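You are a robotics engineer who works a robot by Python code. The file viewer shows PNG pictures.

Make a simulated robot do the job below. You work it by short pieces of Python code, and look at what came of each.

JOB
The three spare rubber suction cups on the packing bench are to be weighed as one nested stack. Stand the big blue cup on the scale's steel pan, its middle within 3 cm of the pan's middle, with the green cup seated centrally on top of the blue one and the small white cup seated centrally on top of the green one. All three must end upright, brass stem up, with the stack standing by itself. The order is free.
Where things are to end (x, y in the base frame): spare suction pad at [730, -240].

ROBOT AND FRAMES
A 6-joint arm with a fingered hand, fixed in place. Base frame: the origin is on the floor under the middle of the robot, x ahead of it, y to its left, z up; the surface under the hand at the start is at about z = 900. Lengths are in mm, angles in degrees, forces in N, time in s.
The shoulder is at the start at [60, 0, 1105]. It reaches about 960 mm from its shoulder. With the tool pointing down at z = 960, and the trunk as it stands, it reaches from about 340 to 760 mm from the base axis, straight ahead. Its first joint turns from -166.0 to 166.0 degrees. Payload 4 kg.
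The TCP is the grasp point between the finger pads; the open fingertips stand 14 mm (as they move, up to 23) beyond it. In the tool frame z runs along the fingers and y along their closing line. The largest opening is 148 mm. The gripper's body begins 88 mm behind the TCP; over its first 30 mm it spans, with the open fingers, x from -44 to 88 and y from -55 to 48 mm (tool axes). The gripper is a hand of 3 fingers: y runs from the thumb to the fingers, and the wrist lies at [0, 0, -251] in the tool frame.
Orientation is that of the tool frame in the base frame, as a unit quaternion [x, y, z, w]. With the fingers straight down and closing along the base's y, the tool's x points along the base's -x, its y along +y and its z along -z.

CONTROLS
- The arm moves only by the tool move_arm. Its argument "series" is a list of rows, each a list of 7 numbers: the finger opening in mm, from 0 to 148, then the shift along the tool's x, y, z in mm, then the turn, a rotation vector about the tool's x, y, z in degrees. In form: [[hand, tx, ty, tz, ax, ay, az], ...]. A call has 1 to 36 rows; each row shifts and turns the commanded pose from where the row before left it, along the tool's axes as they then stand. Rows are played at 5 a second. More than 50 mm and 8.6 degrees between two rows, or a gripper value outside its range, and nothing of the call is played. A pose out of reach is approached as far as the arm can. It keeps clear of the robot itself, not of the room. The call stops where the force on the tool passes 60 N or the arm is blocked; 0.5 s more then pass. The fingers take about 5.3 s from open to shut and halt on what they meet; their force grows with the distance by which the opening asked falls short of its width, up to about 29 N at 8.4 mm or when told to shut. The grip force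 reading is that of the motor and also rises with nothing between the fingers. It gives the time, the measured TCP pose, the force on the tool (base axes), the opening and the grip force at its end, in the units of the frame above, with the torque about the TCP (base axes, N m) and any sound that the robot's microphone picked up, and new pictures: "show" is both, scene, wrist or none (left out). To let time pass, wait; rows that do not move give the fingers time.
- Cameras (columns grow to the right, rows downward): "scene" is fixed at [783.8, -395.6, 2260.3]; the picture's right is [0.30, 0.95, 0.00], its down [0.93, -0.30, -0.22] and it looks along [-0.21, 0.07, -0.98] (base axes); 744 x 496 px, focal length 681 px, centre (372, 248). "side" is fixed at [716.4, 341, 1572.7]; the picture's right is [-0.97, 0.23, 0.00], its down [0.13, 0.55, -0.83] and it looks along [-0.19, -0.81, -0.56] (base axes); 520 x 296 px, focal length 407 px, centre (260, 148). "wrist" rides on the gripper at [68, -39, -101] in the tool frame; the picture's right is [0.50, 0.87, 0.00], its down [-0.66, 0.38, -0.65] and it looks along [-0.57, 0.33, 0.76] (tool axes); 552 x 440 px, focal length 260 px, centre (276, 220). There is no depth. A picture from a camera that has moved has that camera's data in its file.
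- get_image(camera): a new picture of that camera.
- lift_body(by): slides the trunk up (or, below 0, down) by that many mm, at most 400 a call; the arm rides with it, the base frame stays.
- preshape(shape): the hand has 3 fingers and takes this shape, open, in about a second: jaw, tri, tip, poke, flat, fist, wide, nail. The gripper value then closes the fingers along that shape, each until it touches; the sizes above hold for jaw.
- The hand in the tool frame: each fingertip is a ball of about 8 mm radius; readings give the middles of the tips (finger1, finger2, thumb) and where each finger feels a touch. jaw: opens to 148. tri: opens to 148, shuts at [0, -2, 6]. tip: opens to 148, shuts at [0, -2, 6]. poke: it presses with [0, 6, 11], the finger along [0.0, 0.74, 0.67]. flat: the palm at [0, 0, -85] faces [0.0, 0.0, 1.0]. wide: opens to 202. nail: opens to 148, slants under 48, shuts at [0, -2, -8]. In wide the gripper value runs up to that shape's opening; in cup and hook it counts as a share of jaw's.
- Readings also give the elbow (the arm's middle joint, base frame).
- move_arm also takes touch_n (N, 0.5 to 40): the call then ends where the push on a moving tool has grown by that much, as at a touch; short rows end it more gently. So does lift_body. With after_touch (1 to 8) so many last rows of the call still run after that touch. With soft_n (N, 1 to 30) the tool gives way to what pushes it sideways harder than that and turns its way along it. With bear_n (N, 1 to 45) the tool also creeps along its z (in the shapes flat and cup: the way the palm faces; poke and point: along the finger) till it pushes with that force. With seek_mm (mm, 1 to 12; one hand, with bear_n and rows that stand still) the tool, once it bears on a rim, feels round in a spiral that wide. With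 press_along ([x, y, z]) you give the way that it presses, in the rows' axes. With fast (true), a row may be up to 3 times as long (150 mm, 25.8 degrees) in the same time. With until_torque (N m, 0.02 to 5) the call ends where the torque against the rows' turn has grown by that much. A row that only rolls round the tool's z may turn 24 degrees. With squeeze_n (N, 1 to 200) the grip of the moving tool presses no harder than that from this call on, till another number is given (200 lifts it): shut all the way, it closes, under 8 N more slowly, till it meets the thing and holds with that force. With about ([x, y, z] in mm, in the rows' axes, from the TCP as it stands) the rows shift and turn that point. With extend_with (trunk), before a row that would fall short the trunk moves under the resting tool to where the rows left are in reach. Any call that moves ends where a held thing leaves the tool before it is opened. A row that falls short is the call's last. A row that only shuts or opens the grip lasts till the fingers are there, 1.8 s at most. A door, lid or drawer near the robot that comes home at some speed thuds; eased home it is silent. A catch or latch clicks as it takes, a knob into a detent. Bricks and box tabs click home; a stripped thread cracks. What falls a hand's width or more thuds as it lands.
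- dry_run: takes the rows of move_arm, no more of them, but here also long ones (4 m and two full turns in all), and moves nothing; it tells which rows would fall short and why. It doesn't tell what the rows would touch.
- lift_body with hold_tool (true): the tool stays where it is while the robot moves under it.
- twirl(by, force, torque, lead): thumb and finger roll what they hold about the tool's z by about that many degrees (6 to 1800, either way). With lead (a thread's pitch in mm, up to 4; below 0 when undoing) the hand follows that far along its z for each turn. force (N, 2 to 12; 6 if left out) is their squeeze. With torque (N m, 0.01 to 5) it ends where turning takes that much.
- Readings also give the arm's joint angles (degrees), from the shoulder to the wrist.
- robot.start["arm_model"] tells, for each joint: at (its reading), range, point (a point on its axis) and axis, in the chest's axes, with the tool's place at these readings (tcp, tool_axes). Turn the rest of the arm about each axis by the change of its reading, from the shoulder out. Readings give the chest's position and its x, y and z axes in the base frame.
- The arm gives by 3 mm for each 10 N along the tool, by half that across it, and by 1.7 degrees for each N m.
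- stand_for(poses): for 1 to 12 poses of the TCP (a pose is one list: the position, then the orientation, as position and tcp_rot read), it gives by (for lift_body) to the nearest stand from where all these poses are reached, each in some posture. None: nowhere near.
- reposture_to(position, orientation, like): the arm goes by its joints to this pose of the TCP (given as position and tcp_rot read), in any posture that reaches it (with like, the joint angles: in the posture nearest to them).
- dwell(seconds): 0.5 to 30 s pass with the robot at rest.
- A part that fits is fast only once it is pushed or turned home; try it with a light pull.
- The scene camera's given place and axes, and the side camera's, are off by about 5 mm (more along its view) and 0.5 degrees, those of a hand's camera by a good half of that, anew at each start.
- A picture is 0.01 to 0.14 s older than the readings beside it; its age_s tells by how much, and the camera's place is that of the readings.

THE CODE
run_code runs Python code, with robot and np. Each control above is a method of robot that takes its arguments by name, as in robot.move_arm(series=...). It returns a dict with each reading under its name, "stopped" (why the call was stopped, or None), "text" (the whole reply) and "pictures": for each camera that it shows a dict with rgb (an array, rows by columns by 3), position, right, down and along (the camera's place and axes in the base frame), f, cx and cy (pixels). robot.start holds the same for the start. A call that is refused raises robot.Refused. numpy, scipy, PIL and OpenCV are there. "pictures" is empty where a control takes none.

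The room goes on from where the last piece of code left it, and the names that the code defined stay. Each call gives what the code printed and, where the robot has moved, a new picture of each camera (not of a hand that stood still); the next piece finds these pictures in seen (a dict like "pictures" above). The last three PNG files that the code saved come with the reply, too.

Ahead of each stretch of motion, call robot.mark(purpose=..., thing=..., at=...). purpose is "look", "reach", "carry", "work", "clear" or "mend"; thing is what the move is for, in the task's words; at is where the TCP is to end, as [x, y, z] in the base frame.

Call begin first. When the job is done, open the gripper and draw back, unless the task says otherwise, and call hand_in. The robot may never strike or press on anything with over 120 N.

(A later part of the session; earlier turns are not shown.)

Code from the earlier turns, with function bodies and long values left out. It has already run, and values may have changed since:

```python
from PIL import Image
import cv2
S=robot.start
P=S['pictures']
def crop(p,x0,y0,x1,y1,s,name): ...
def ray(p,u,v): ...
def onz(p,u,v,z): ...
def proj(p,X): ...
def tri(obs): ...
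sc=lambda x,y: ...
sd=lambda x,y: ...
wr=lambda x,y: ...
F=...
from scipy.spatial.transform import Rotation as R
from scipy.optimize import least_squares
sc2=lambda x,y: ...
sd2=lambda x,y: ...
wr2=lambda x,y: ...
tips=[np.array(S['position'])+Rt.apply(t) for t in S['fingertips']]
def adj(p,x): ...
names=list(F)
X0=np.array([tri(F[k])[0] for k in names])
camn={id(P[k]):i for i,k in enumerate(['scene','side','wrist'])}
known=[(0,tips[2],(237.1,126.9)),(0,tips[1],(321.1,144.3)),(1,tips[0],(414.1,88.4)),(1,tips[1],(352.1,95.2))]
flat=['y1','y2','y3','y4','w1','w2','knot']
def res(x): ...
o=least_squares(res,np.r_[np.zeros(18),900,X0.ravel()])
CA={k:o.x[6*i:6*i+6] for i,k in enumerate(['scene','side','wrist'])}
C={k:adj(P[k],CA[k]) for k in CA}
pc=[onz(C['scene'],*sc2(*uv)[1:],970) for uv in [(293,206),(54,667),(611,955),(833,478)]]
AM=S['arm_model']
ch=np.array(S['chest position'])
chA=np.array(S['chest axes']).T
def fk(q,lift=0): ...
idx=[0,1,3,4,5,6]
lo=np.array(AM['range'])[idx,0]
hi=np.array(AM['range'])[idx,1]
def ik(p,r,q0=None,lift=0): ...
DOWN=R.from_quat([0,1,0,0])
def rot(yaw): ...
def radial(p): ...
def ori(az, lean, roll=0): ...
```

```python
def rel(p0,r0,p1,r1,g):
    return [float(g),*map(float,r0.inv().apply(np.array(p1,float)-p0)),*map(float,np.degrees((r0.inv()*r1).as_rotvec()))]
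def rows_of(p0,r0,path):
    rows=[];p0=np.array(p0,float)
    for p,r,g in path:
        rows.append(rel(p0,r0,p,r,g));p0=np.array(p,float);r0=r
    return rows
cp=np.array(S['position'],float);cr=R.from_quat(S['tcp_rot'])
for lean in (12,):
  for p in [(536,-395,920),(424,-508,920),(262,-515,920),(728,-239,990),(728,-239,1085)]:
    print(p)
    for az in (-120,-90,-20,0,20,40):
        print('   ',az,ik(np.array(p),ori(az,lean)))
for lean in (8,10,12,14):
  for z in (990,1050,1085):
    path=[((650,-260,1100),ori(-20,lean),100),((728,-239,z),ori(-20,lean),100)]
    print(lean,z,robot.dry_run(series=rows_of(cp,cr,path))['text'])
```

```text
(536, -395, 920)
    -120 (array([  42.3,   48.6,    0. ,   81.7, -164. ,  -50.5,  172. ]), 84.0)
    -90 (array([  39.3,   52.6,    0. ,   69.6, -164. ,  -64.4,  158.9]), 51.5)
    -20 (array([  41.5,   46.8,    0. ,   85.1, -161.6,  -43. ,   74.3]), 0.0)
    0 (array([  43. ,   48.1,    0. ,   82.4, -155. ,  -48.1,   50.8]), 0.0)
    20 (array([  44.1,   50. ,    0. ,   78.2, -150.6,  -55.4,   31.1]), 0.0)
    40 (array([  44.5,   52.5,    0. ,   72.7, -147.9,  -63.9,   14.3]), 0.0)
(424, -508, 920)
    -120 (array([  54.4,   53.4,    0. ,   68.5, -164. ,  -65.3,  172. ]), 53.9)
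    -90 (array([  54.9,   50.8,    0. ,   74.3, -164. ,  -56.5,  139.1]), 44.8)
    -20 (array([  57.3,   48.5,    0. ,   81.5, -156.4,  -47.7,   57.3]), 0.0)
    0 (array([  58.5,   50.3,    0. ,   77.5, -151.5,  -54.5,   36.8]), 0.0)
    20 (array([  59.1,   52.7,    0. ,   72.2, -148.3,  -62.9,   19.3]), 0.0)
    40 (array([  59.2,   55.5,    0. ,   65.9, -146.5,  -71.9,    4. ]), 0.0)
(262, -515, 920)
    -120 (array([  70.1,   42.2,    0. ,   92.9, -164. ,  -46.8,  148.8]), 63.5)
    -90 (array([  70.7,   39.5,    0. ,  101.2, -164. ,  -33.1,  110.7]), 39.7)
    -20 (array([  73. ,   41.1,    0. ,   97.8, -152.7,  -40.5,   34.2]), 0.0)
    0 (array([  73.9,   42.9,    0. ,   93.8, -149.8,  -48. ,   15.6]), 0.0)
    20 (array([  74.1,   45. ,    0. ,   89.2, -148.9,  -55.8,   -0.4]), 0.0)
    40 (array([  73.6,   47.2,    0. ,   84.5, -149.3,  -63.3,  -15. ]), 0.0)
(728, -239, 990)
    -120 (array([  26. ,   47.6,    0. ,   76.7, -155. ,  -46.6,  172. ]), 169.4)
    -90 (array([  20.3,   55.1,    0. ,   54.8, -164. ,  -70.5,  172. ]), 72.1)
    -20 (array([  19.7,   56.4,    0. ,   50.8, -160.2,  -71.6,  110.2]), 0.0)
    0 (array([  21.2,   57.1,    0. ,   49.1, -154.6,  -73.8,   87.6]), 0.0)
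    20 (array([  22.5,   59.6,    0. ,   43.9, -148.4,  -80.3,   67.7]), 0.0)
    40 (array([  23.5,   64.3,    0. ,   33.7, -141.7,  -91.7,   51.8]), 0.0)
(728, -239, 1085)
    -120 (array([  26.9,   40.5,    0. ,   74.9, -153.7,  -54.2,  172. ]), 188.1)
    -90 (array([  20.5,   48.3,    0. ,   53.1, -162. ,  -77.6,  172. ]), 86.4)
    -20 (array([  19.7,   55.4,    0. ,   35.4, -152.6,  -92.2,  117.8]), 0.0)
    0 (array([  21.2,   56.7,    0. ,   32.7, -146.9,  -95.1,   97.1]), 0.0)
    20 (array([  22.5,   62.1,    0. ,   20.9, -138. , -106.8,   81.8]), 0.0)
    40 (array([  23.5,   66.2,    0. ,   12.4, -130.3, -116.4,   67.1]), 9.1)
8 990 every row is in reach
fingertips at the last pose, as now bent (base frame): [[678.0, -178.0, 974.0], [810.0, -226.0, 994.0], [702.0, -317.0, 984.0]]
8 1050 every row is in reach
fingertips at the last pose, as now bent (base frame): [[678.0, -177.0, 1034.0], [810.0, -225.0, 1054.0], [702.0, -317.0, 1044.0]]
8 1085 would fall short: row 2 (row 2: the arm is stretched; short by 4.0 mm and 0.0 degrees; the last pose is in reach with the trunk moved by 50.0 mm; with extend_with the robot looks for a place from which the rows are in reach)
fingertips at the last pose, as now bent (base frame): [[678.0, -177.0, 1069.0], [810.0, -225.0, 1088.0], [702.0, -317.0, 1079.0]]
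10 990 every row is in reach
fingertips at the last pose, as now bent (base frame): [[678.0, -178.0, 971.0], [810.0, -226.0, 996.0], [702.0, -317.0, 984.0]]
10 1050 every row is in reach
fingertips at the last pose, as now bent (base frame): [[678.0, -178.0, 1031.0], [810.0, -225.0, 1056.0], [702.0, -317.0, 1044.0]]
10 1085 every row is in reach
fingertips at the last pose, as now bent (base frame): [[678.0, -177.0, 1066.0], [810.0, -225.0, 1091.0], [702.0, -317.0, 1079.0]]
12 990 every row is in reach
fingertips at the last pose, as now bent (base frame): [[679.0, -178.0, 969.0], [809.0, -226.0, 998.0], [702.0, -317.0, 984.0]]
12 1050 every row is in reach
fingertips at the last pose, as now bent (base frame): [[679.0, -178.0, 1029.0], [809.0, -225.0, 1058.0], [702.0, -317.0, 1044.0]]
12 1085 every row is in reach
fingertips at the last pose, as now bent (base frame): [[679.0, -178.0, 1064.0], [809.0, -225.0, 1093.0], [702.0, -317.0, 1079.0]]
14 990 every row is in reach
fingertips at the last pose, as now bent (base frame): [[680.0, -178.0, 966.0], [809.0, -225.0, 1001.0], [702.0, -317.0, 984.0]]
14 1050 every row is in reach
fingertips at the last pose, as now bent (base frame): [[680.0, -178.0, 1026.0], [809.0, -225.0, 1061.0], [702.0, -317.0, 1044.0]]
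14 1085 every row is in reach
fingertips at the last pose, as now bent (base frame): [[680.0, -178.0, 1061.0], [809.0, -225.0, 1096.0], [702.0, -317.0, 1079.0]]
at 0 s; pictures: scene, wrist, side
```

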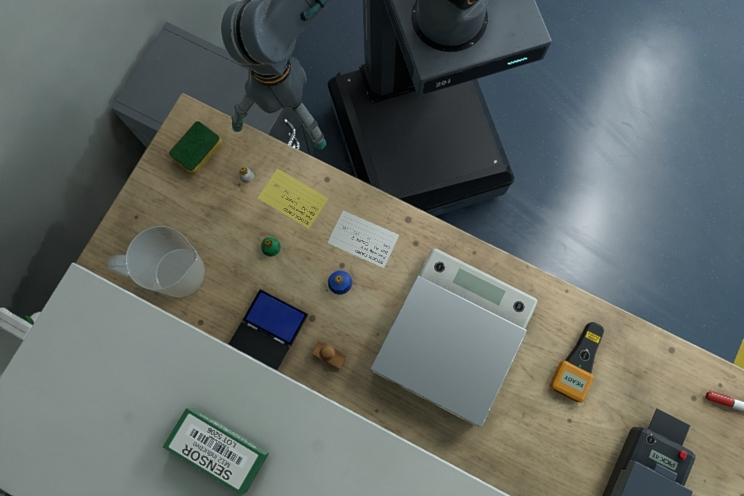

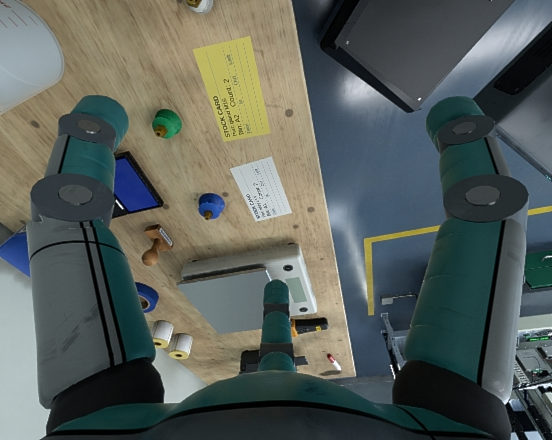

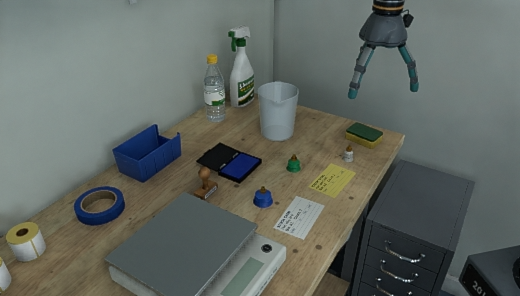

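```python
def avg(cam,n=8):
    ps=[robot.get_image(camera=cam)['pictures'][cam] for _ in range(n)]
    p=dict(ps[-1]);p['rgbf']=np.mean([q['rgb'].astype(float) for q in ps],0);p['rgb']=p['rgbf'].round().astype(np.uint8)
    return p
A0={k:avg(k) for k in('scene','side','wrist')}
def tile(p,c,h,s,gain=1.0):
    x0=int(round(c[0]))-h;y0=int(round(c[1]))-h
    im=Image.fromarray(np.clip(p['rgb']*gain,0,255).astype(np.uint8)).crop((x0,y0,x0+2*h,y0+2*h)).resize((2*h*s,2*h*s),Image.LANCZOS)
    return np.array(im),(x0,y0,s)
def draw_prof(t,p,base,prof,axis=(0,0,1),col=(255,0,0)):
    im,(x0,y0,s)=t
    a=np.array(axis,float);a/=np.linalg.norm(a);e1=np.cross(a,[0,1,0]);e1/=np.linalg.norm(e1);e2=np.cross(a,e1)
    th=np.linspace(0,2*np.pi,60)[:,None]
    for r,z in prof:
        uv=(proj(p,np.array(base)+a*z+r*(np.cos(th)*e1+np.sin(th)*e2))-[x0,y0])*s-.5
        for q in uv: cv2.circle(im,tuple(int(round(v)) for v in q),1,col,-1)
    return im
cups={'blue':np.array([536.2,-395.3,901.8]),'green':np.array([423.7,-508.3,901.8]),'white':np.array([261.9,-515.1,901.8])}
prof={'blue':[(24,0),(18,28),(4,44)],'green':[(19,0),(15,28),(4,44)],'white':[(14.5,0),(12,28),(4,44)]}
rowsI=[]
for cam,h,s in(('scene',20,10),('side',16,12),('wrist',20,10)):
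    p=adj(A0[cam],CA[cam]);row=[]
    for k in cups:
        t=tile(p,proj(p,cups[k]+[0,0,20]),h,s,1.4)
        row.append(cv2.resize(draw_prof(t,p,cups[k],prof[k]),(400,400)))
    rowsI.append(np.hstack(row))
Image.fromarray(np.vstack(rowsI)).save('a.png')
```

```text
at 0 s; pictures: a.png
```

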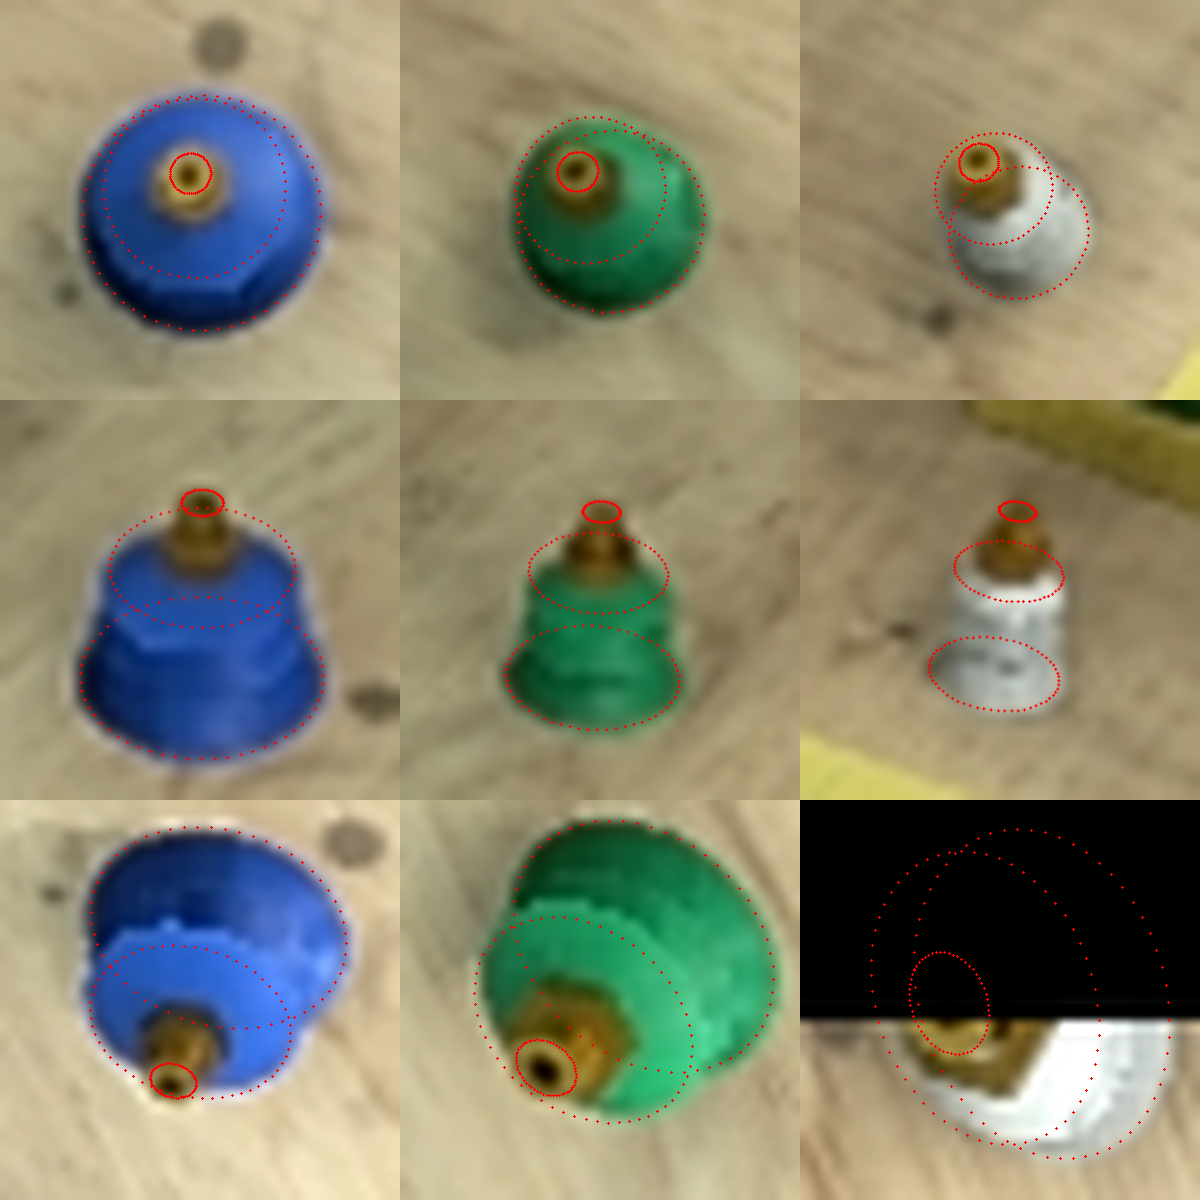

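```python
from scipy.spatial.transform import Slerp
from scipy.interpolate import BSpline
RG=ori(-10,10)
last=dict(S)
def pose(): return np.array(last['position'],float),R.from_quat(last['tcp_rot'])
def plan(ctrl,r1,g0,g1,vmax=40,nmin=3,gspan=(0,1)):
    p0,r0=pose()
    c=np.array([p0]+[np.array(x,float) for x in ctrl]);k=min(2,len(c)-1)
    kn=np.r_[[0]*k,np.linspace(0,1,len(c)-k+1),[1]*k]
    pts=BSpline(kn,c,k)(np.linspace(0,1,600));s=np.r_[0,np.cumsum(np.linalg.norm(np.diff(pts,axis=0),axis=1))]
    n=max(nmin,int(np.ceil(s[-1]*1.5/vmax)),int(np.ceil(np.degrees((r0.inv()*r1).magnitude())*1.5/7)))
    sl=Slerp([0,1],R.concatenate([r0,r1]));path=[]
    for i in range(1,n+1):
        t=i/n;e=3*t*t-2*t**3
        gt=np.clip((t-gspan[0])/(gspan[1]-gspan[0]),0,1)
        path.append((np.array([np.interp(e*s[-1],s,pts[:,j]) for j in range(3)]),sl(min(e,1)),g0+(g1-g0)*gt))
    return path
def go(path,dry=True,**kw):
    global last
    rows=rows_of(*pose(),path)
    if dry:
        t=robot.dry_run(series=rows)['text']
        if 'every row' not in t: print(t);raise Exception('reach')
    last=robot.move_arm(series=rows,**kw);print(last['text']);return last
def tipsW():
    p,r=pose();return np.array([p+r.apply(t) for t in last['fingertips']]).round(1)
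tg=[534,-395,1000]
robot.mark(purpose='reach',thing='big blue cup',at=[534,-393,930])
go(plan([[525,-395,1110],tg],RG,148,76))
print(tipsW())
W1=avg('wrist',6)
Image.fromarray(W1['rgb']).resize((1104,880),Image.LANCZOS).save('a.png')
```

```text
clock: 4.0
position: [536.3, -394.9, 999.4]
tcp_rot: [0.086, 0.993, -0.01, 0.084]
ft_force: [0.1, 0.2, 1.0]
torque: [-0.02, 0.03, 0.0]
gripper_width: 75.9
gripper_force: 0.1
shape: jaw
fingertips: [[39.5, 22.3, 6.4], [-40.5, 22.8, 6.0], [-0.3, -44.9, 6.3]]
joint angles: [41.8, 42.2, 0.0, 77.5, -157.4, -60.7, 70.8]
elbow: [276.6, -195.3, 1371.4]
joints allow a turn about the tool's z of: [100.0, -240.0]
trunk travel left (down, up): [-536.0, 54.0]
chest position: [1.7, -1.1, 1103.5]
chest axes: [[1.0, 0.0, -0.0005], [0.0, 1.0, 0.0004], [0.0005, -0.0004, 1.0]]
[[ 502.8 -366.5  986.3]
 [ 580.6 -379.5 1000.2]
 [ 529.9 -439.4  993.5]]
at 4 s; pictures: scene, wrist, side, a.png
```

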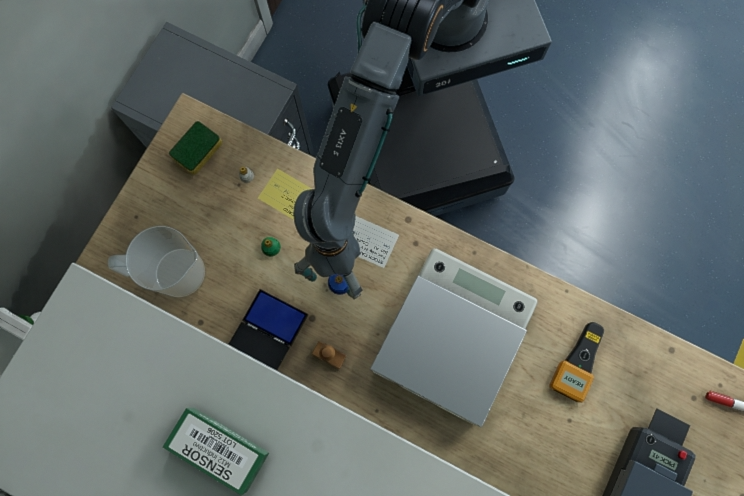

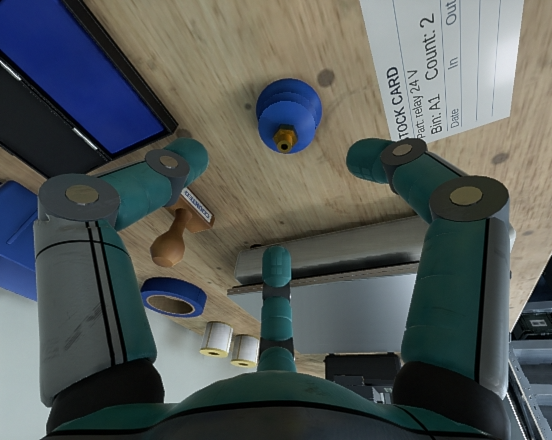

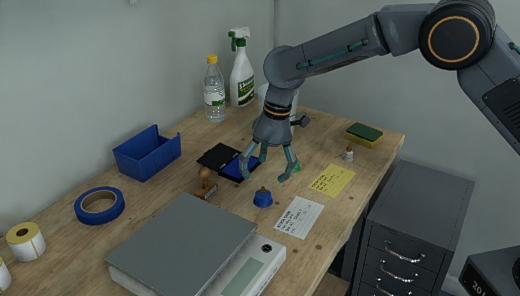

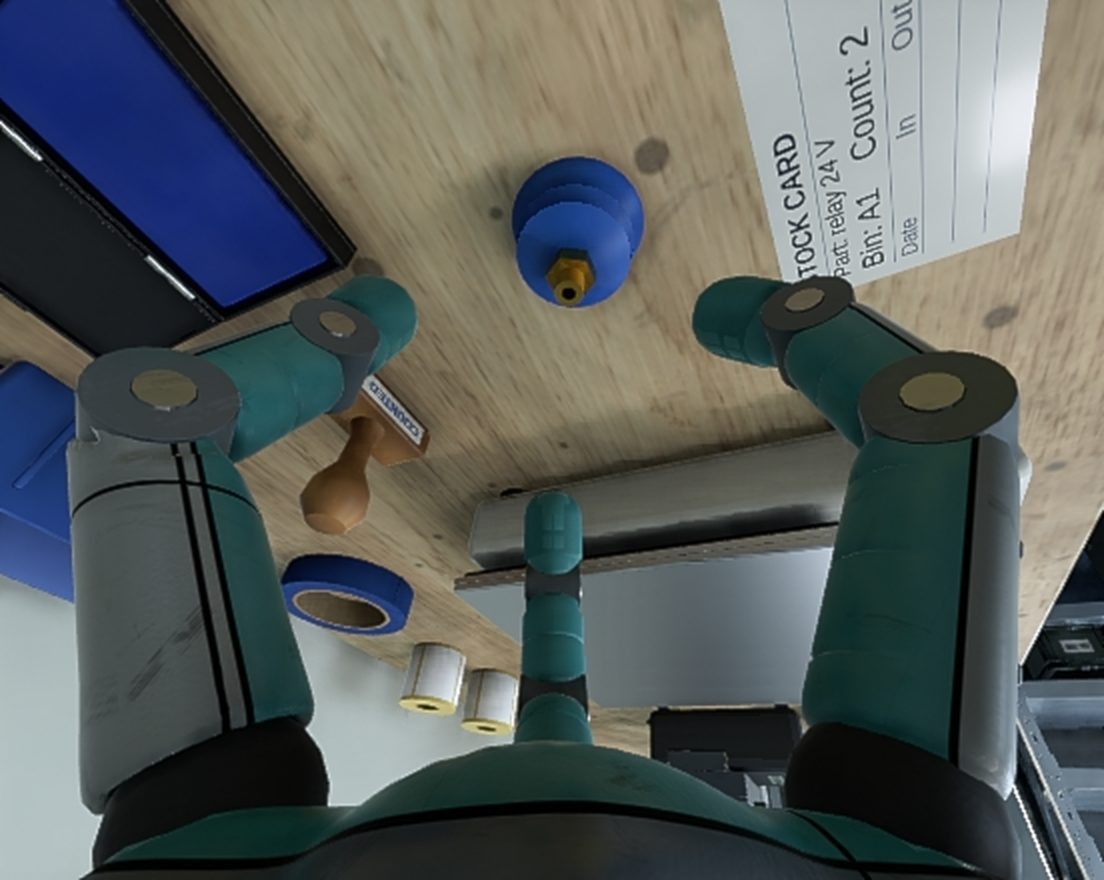

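```python
L1=dict(last)
crop(W1,240,60,350,170,9,'a.png')
crop(W1,130,110,430,320,4,'b.png')
SD1=avg('side',6);SC1=avg('scene',6)
crop(SD1,225,130,325,220,10,'c.png')
```

```text
at 4 s; pictures: a.png, b.png, c.png
```

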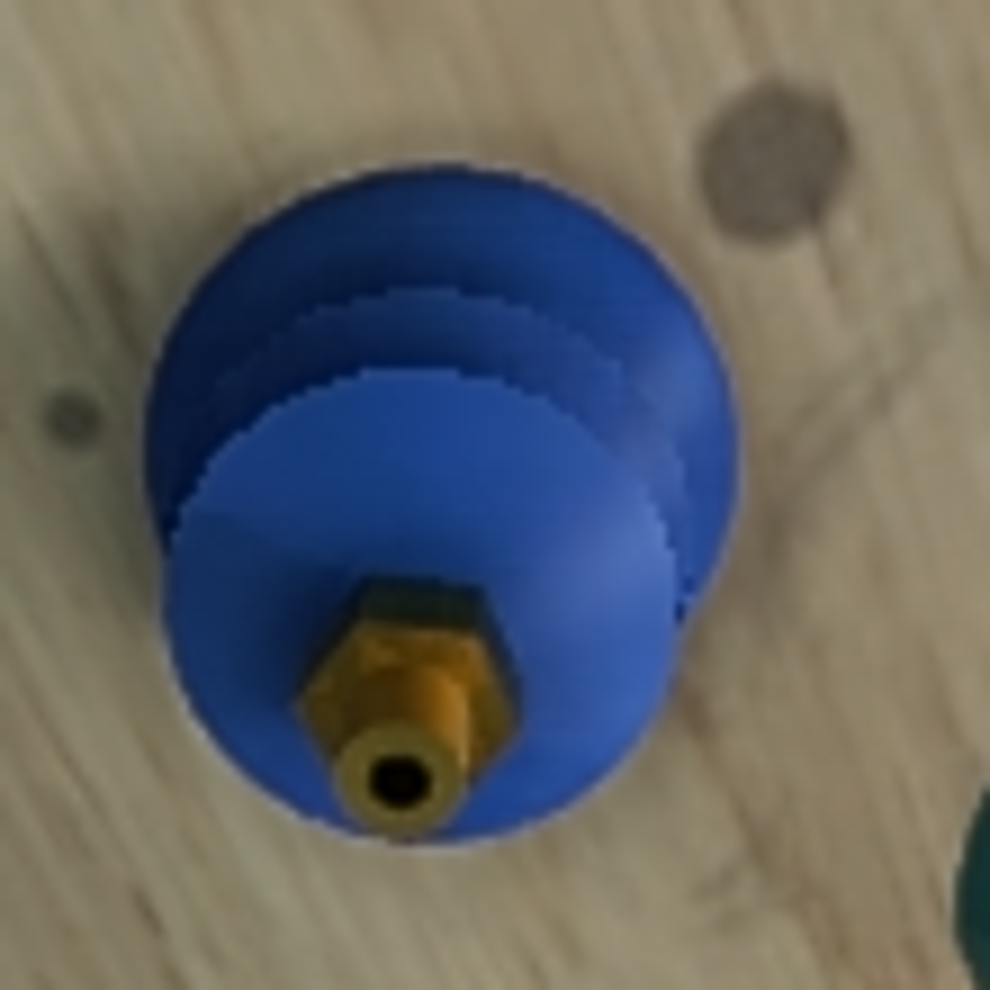

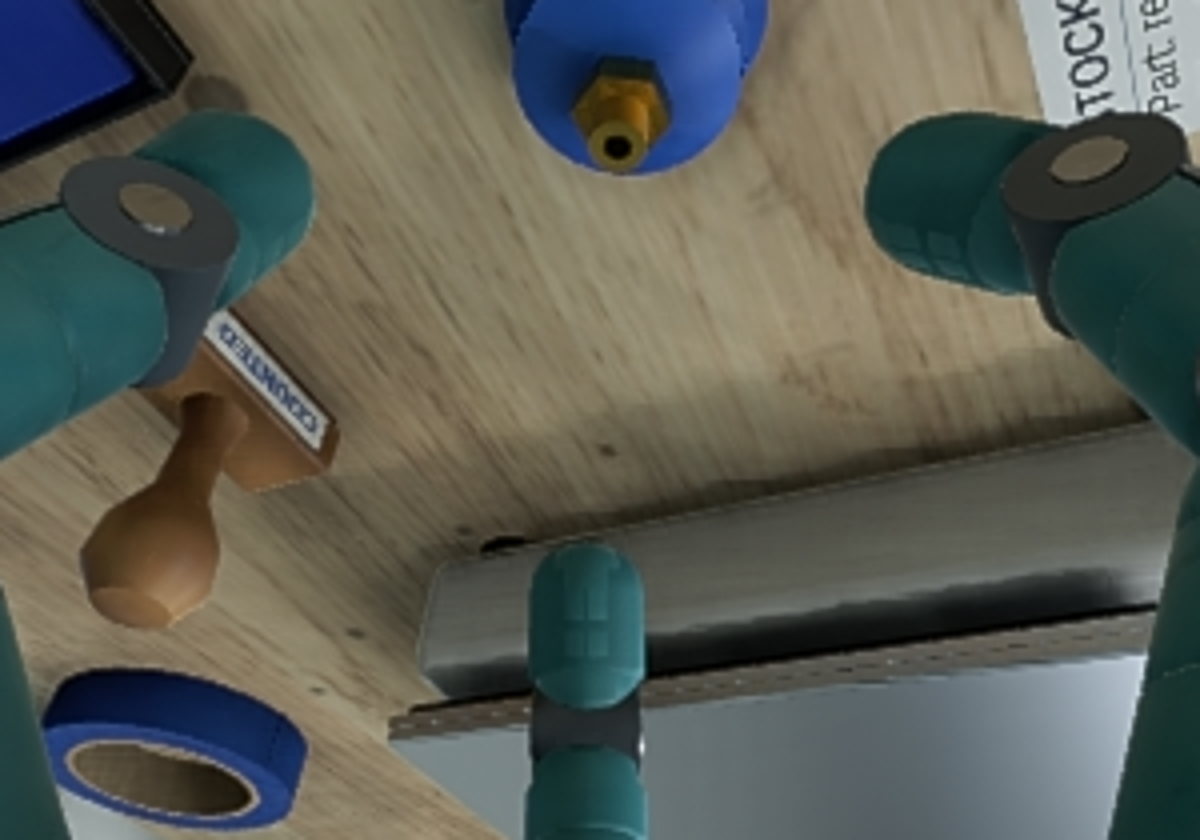

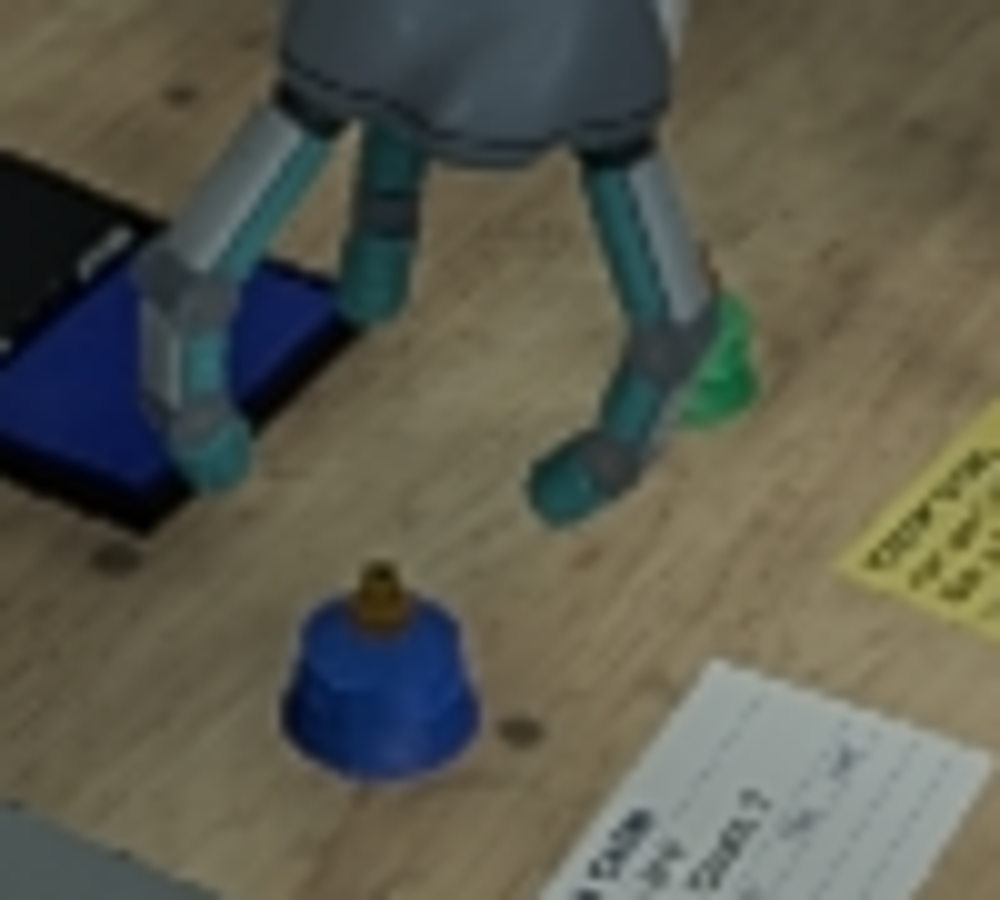

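```python
def adjw(p,x):
    B=np.array([p['right'],p['down'],p['along']]).T
    return adj(p,np.r_[B@x[:3],B@x[3:6]])
V={'sc':P['scene'],'sd':P['side'],'w0':P['wrist'],'w1':W1}
key={id(P['scene']):'sc',id(P['side']):'sd',id(P['wrist']):'w0'}
O={k:[(key[id(p)],u,v) for p,u,v in F[k]] for k in F}
O['knot'].append(('w1',240+775/9,60+162/9))
O['blue tip'].append(('w1',240+400/9,60+780/9))
O['p2'].append(('w1',130+388/4,110+741/4))
O['k2']=[('w1',240+73/9,60+420/9),('w0',130+261/4,798/4),('sc',220+641/6,150+842/6)]
O['w3']=[('w1',1021/2,234/2),('w0',291.5,213),('sc',399.2,234.2)]
O['k3']=[('w1',1001/2,317/2),('sc',360+278/5,235+43/5),('sd',90+1027/5,180+354/5)]
flat=['y1','y2','y3','y4','w1','w2','knot','k2','w3','k3']
def tipsOf(L): return np.array(L['position'])+R.from_quat(L['tcp_rot']).apply(L['fingertips'])
t1=tipsOf(L1)
known=[('sc',tips[2],(237.1,126.9),.8),('sc',tips[1],(321.1,144.3),.8),('sd',tips[0],(414.1,88.4),.8),('sd',tips[1],(352.1,95.2),.8),
('sd',t1[0],(225+56.2,130+49.0),.6),('sd',t1[1],(225+21.5,130+45.7),.6),('sd',t1[2],(225+37.2,130+29.2),.6),('w1',t1[1],(276.75,259),1.0)]
def BA():
    global CAL,PT,TZ,VV
    names=list(O);wv=[k for k in V if k[0]=='w']
    X0=np.array([tri([(V[c],u,v) for c,u,v in O[k]])[0] for k in names])
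    nb=19+6*len(wv)
    def cams(x):
        cs={'sc':adj(V['sc'],x[0:6]),'sd':adj(V['sd'],x[6:12])}
        for i,k in enumerate(wv): cs[k]=adj(adjw(V[k],x[12:18]),x[19+6*i:25+6*i])
        return cs
    def res(x):
        cs=cams(x);X=x[nb:].reshape(-1,3);r=[]
        for k,Xk in zip(names,X):
            for c,u,v in O[k]: r+=list((proj(cs[c],Xk)-[u,v])/0.35)
            if k in flat: r.append((Xk[2]-x[18])/0.3)
        for c,Xk,uv,s in known: r+=list((proj(cs[c],Xk)-uv)/s)
        r+=list(x[0:3]/5)+list(x[3:6]/.4)+list(x[6:9]/5)+list(x[9:12]/.4)+list(x[12:15]/2.5)+list(x[15:18]/.25)
        r+=list(x[19:nb]/np.tile([.3,.3,.3,.08,.08,.08],len(wv)))
        r.append((x[18]-900)/5)
        return np.array(r)
    o=least_squares(res,np.r_[np.zeros(18),900,np.zeros(nb-19),X0.ravel()],loss='soft_l1',f_scale=2)
    CAL={'scene':o.x[:6],'side':o.x[6:12],'wrist':o.x[12:18]};TZ=o.x[18];VV=cams(o.x)
    PT=dict(zip(names,o.x[nb:].reshape(-1,3)))
    print(o.cost,o.x[:18].reshape(3,6).round(2),TZ)
    for k in names:
        e=max(np.abs(proj(VV[c],PT[k])-[u,v]).max() for c,u,v in O[k])
        if 'tip' in k or k[0]=='p' or e>.8: print(k,PT[k].round(1),round(e,1))
    for c,Xk,uv,s in known: print(c,(proj(VV[c],Xk)-uv).round(1),end='; ')
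    print()
BA()
def cal(p,cam): return adjw(p,CAL[cam]) if cam=='wrist' else adj(p,CAL[cam])
def ring(p,pts,xy,z0):
    def f(x): return [np.linalg.norm(onz(p,u,v,x[1])[:2]-xy)-x[0] for u,v in pts]
    o=least_squares(f,[15,z0]);return o.x.round(1),np.abs(o.fun).max().round(2)
w=lambda L:[(240+x/9,60+y/9) for x,y in L]
xy=PT['blue tip'][:2]
print('lip',ring(VV['w1'],w([(143,440),(200,272),(440,162),(650,255),(740,450),(705,585)]),xy,902))
print('fold1',ring(VV['w1'],w([(215,385),(300,318),(420,288),(560,325),(620,365),(685,480)]),xy,912))
print('fold2',ring(VV['w1'],w([(163,600),(220,450),(415,368),(600,435),(678,600),(600,775),(470,843),(250,785)]),xy,922))
print('hex top',ring(VV['w1'],w([(355,622),(472,630),(518,720),(297,705)]),xy,935))
print('hex bottom',ring(VV['w1'],w([(365,578),(483,585),(522,680),(305,660)]),xy,930))
```

```text
28.023960680651275 [[-0.62 -4.81 -0.34 -0.26 -0.02 -0.04]
 [ 1.5   2.68 -4.12 -0.19 -0.02 -0.19]
 [ 1.27 -0.33 -2.23 -0.21  0.03 -0.12]] 900.6961935056
blue tip [ 537.3 -395.5  944.7] 0.6
green tip [ 424.1 -508.3  944.8] 0.3
white tip [ 262.1 -515.1  945.6] 0.0
p1 [ 584.5 -249.5  971.2] 0.9
p2 [ 723.2 -389.3  970.7] 0.5
p3 [ 884.2 -227.2  972.6] 0.5
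sc [0.7 0. ]; sc [-1.3 -0.4]; sd [-0.1 -0.3]; sd [ 0.5 -0.3]; sd [-0.6 -0.2]; sd [-0.1 -0.3]; sd [-0.3  0.8]; w1 [ 0.3 -0.2]; 
lip (array([ 24.8, 901.1]), np.float64(0.38))
fold1 (array([ 21.1, 914.1]), np.float64(0.18))
fold2 (array([ 19.9, 924.1]), np.float64(0.51))
hex top (array([  8.2, 936.2]), np.float64(0.12))
hex bottom (array([  8.2, 930. ]), np.float64(0.21))
at 4 s; pictures: none, as the robot has not moved
```

```python
ZT=RG.apply([0,0,1])
def tcp_for(c): return np.array(c,float)-6.2*ZT
gb=tcp_for([537.3,-395.5,917.7]);print(gb)
robot.mark(purpose='reach',thing='big blue cup',at=gb.round(1).tolist())
go(plan([gb],RG,76,56,vmax=18))
print(tipsW())
if np.linalg.norm(pose()[0]-gb)<2.5 and not last['stopped']:
    Wb0=robot.get_image(camera='wrist')['pictures']['wrist'];Lb0=dict(last)
    last=robot.move_arm(series=[[0,0,0,0,0,0,0]],squeeze_n=8);print(last['text'])
    print(tipsW())
    W2=avg('wrist',4);L2=dict(last)
    Image.fromarray(np.hstack([tile(Wb0,(276,205),90,3,1.3)[0],tile(W2,(276,205),90,3,1.3)[0]])).save('a.png')
```

```text
[ 536.23973756 -395.31304712  923.80580807]
clock: 5.8
position: [535.9, -396.7, 925.1]
tcp_rot: [0.091, 0.992, -0.007, 0.089]
ft_force: [0.4, -0.6, 0.5]
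torque: [-0.01, 0.02, 0.01]
gripper_width: 56.5
gripper_force: 0.0
shape: jaw
fingertips: [[31.1, 17.5, 5.9], [-31.4, 17.7, 5.0], [0.7, -34.7, 6.0]]
joint angles: [42.1, 47.6, 0.0, 81.8, -158.8, -49.2, 65.4]
elbow: [296.2, -212.8, 1340.3]
joints allow a turn about the tool's z of: [100.0, -230.0]
trunk travel left (down, up): [-536.0, 54.0]
chest position: [1.7, -1.1, 1103.5]
chest axes: [[1.0, 0.0, -0.0005], [0.0, 1.0, 0.0005], [0.0005, -0.0005, 1.0]]
[[ 510.  -374.1  913.8]
 [ 570.4 -385.1  925.8]
 [ 530.  -430.9  919. ]]
clock: 7.4
position: [535.9, -396.7, 925.1]
tcp_rot: [0.09, 0.992, -0.006, 0.089]
ft_force: [0.0, 0.6, 0.0]
mean force: [-0.01, -0.11, 0.17]
torque: [0.02, 0.04, 0.03]
gripper_width: 37.4
gripper_force: 5.9
shape: jaw
fingertips: [[21.4, 12.4, 5.6], [-24.7, 13.9, 6.7], [-0.3, -25.5, 5.8]]
touch: [[17.0, 10.8, 8.5], [-18.5, 11.7, 6.2], [0.4, -19.6, 7.1]]
joint angles: [42.1, 47.6, 0.0, 81.7, -158.8, -49.2, 65.5]
elbow: [296.2, -212.8, 1340.3]
joints allow a turn about the tool's z of: [100.0, -230.0]
trunk travel left (down, up): [-536.0, 54.0]
chest position: [1.7, -1.1, 1103.5]
chest axes: [[1.0, 0.0, -0.0005], [0.0, 1.0, 0.0005], [0.0005, -0.0005, 1.0]]
[[ 518.4 -380.9  915.8]
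 [ 563.5 -387.6  923. ]
 [ 532.6 -422.   919.3]]
at 7 s; pictures: scene, wrist, side, a.png
```

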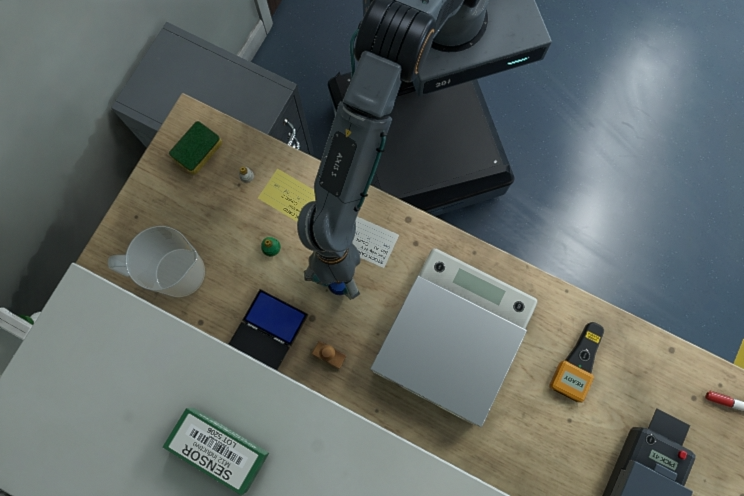

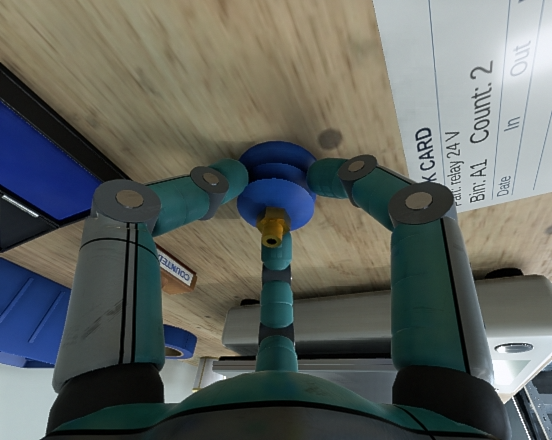

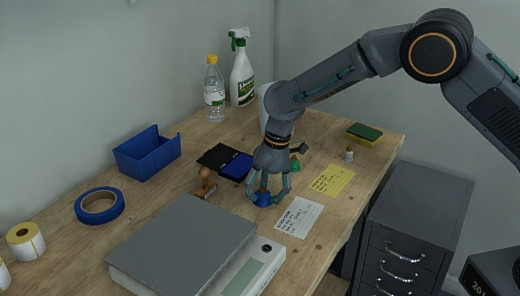

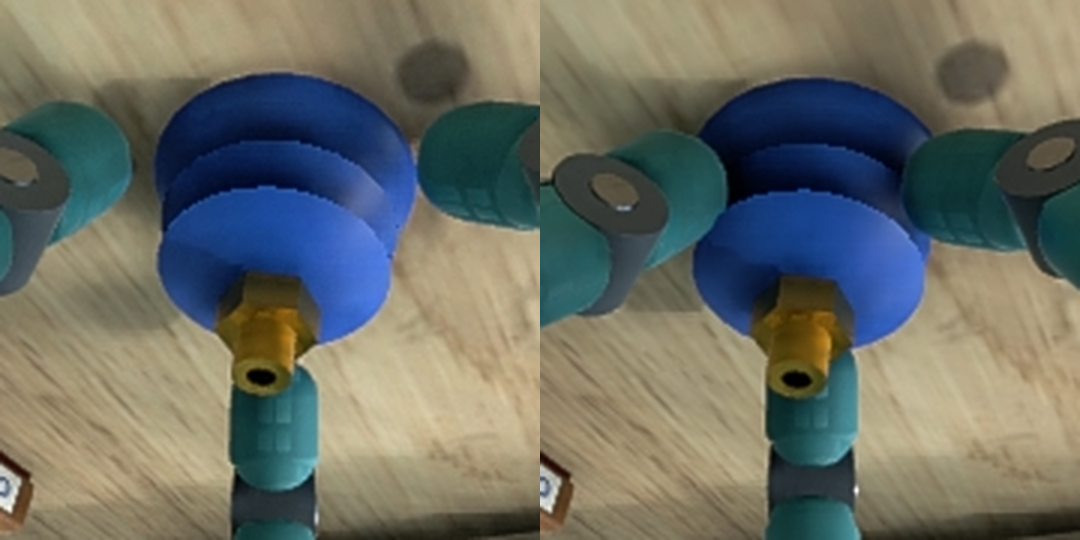

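```python
robot.mark(purpose='carry',thing='big blue cup',at=[726.5,-239.5,995.5])
p,_=pose()
go(plan([[p[0],p[1],1035],[726.5,-239.5,1045],[726.5,-239.5,1005]],RG,0,0,vmax=32))
W3=avg('wrist',4);L3=dict(last)
Image.fromarray(np.hstack([tile(W2,(276,205),90,3,1.3)[0],tile(W3,(276,205),90,3,1.3)[0]])).save('a.png')
SD3=avg('side',4)
Image.fromarray(tile(SD3,proj(cal(SD3,'side'),[728,-239,1000]),45,10,1.4)[0]).save('b.png')
```

```text
clock: 9.5
position: [599.3, -340.9, 1037.5]
tcp_rot: [0.086, 0.992, -0.009, 0.088]
ft_force: [-0.2, -0.4, 0.5]
torque: [0.01, 0.03, -0.01]
gripper_width: 13.3
gripper_force: 0.1
shape: jaw
fingertips: [[12.0, 6.6, 6.1], [-12.9, 8.0, 6.3], [0.5, -15.2, 6.3]]
joint angles: [33.9, 42.7, 0.0, 69.4, -156.3, -68.8, 82.7]
elbow: [303.0, -165.0, 1367.0]
joints allow a turn about the tool's z of: [90.0, -250.0]
trunk travel left (down, up): [-536.0, 54.0]
chest position: [1.8, -1.0, 1103.5]
chest axes: [[1.0, -0.0001, -0.0005], [0.0001, 1.0, 0.0003], [0.0005, -0.0003, 1.0]]
stopped in row 8: the held thing left the tool; the commanded pose is now the measured one
at 10 s; pictures: scene, wrist, side, a.png, b.png
```

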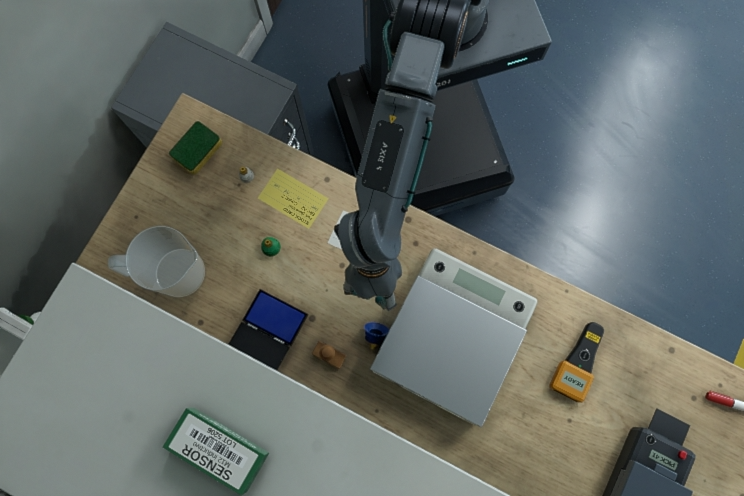

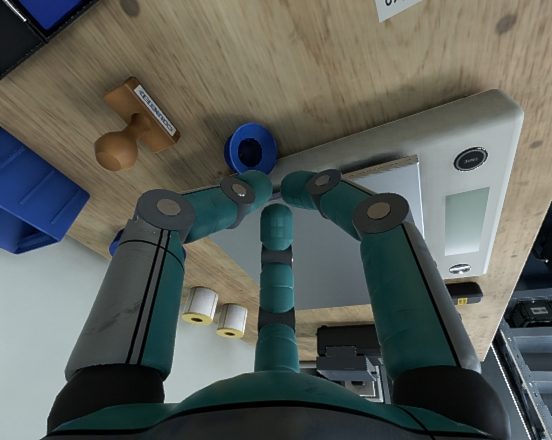

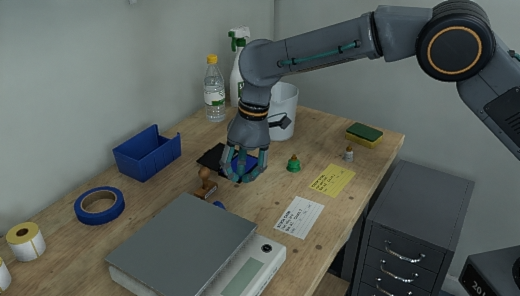

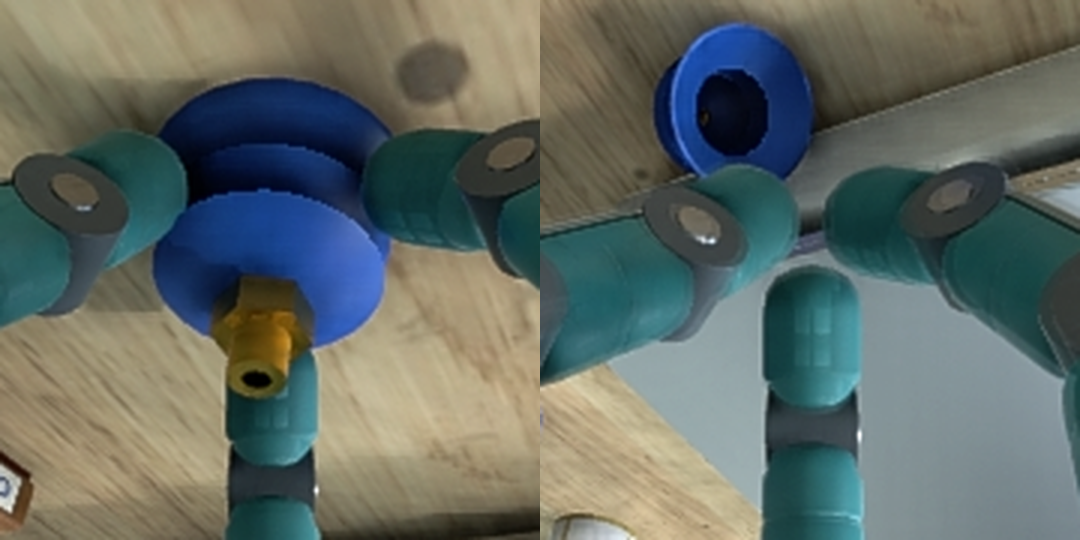

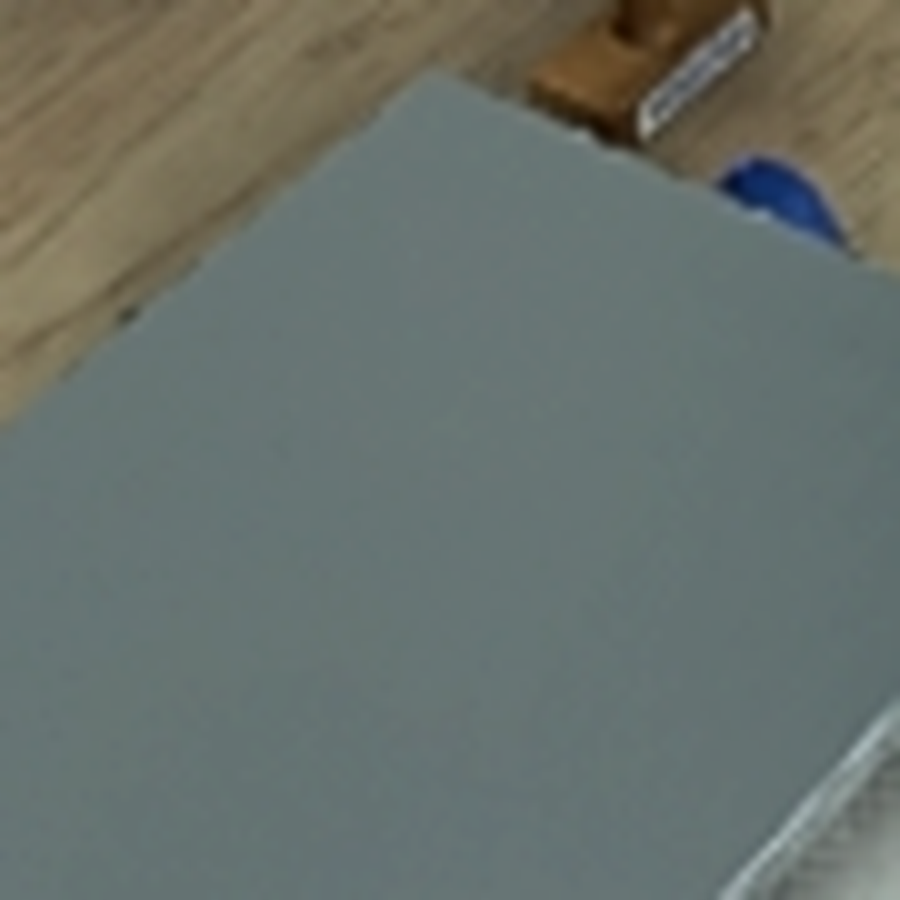

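```python
SC3=avg('scene',8);W3=avg('wrist',6);SD3=avg('side',6)
crop(SC3,300,290,420,390,9,'a.png')
crop(W3,210,110,300,190,11,'b.png')
Image.fromarray(tile(SC3,(376,336),24,20,1.6)[0]).save('c.png')
```

```text
at 10 s; pictures: a.png, b.png, c.png
```

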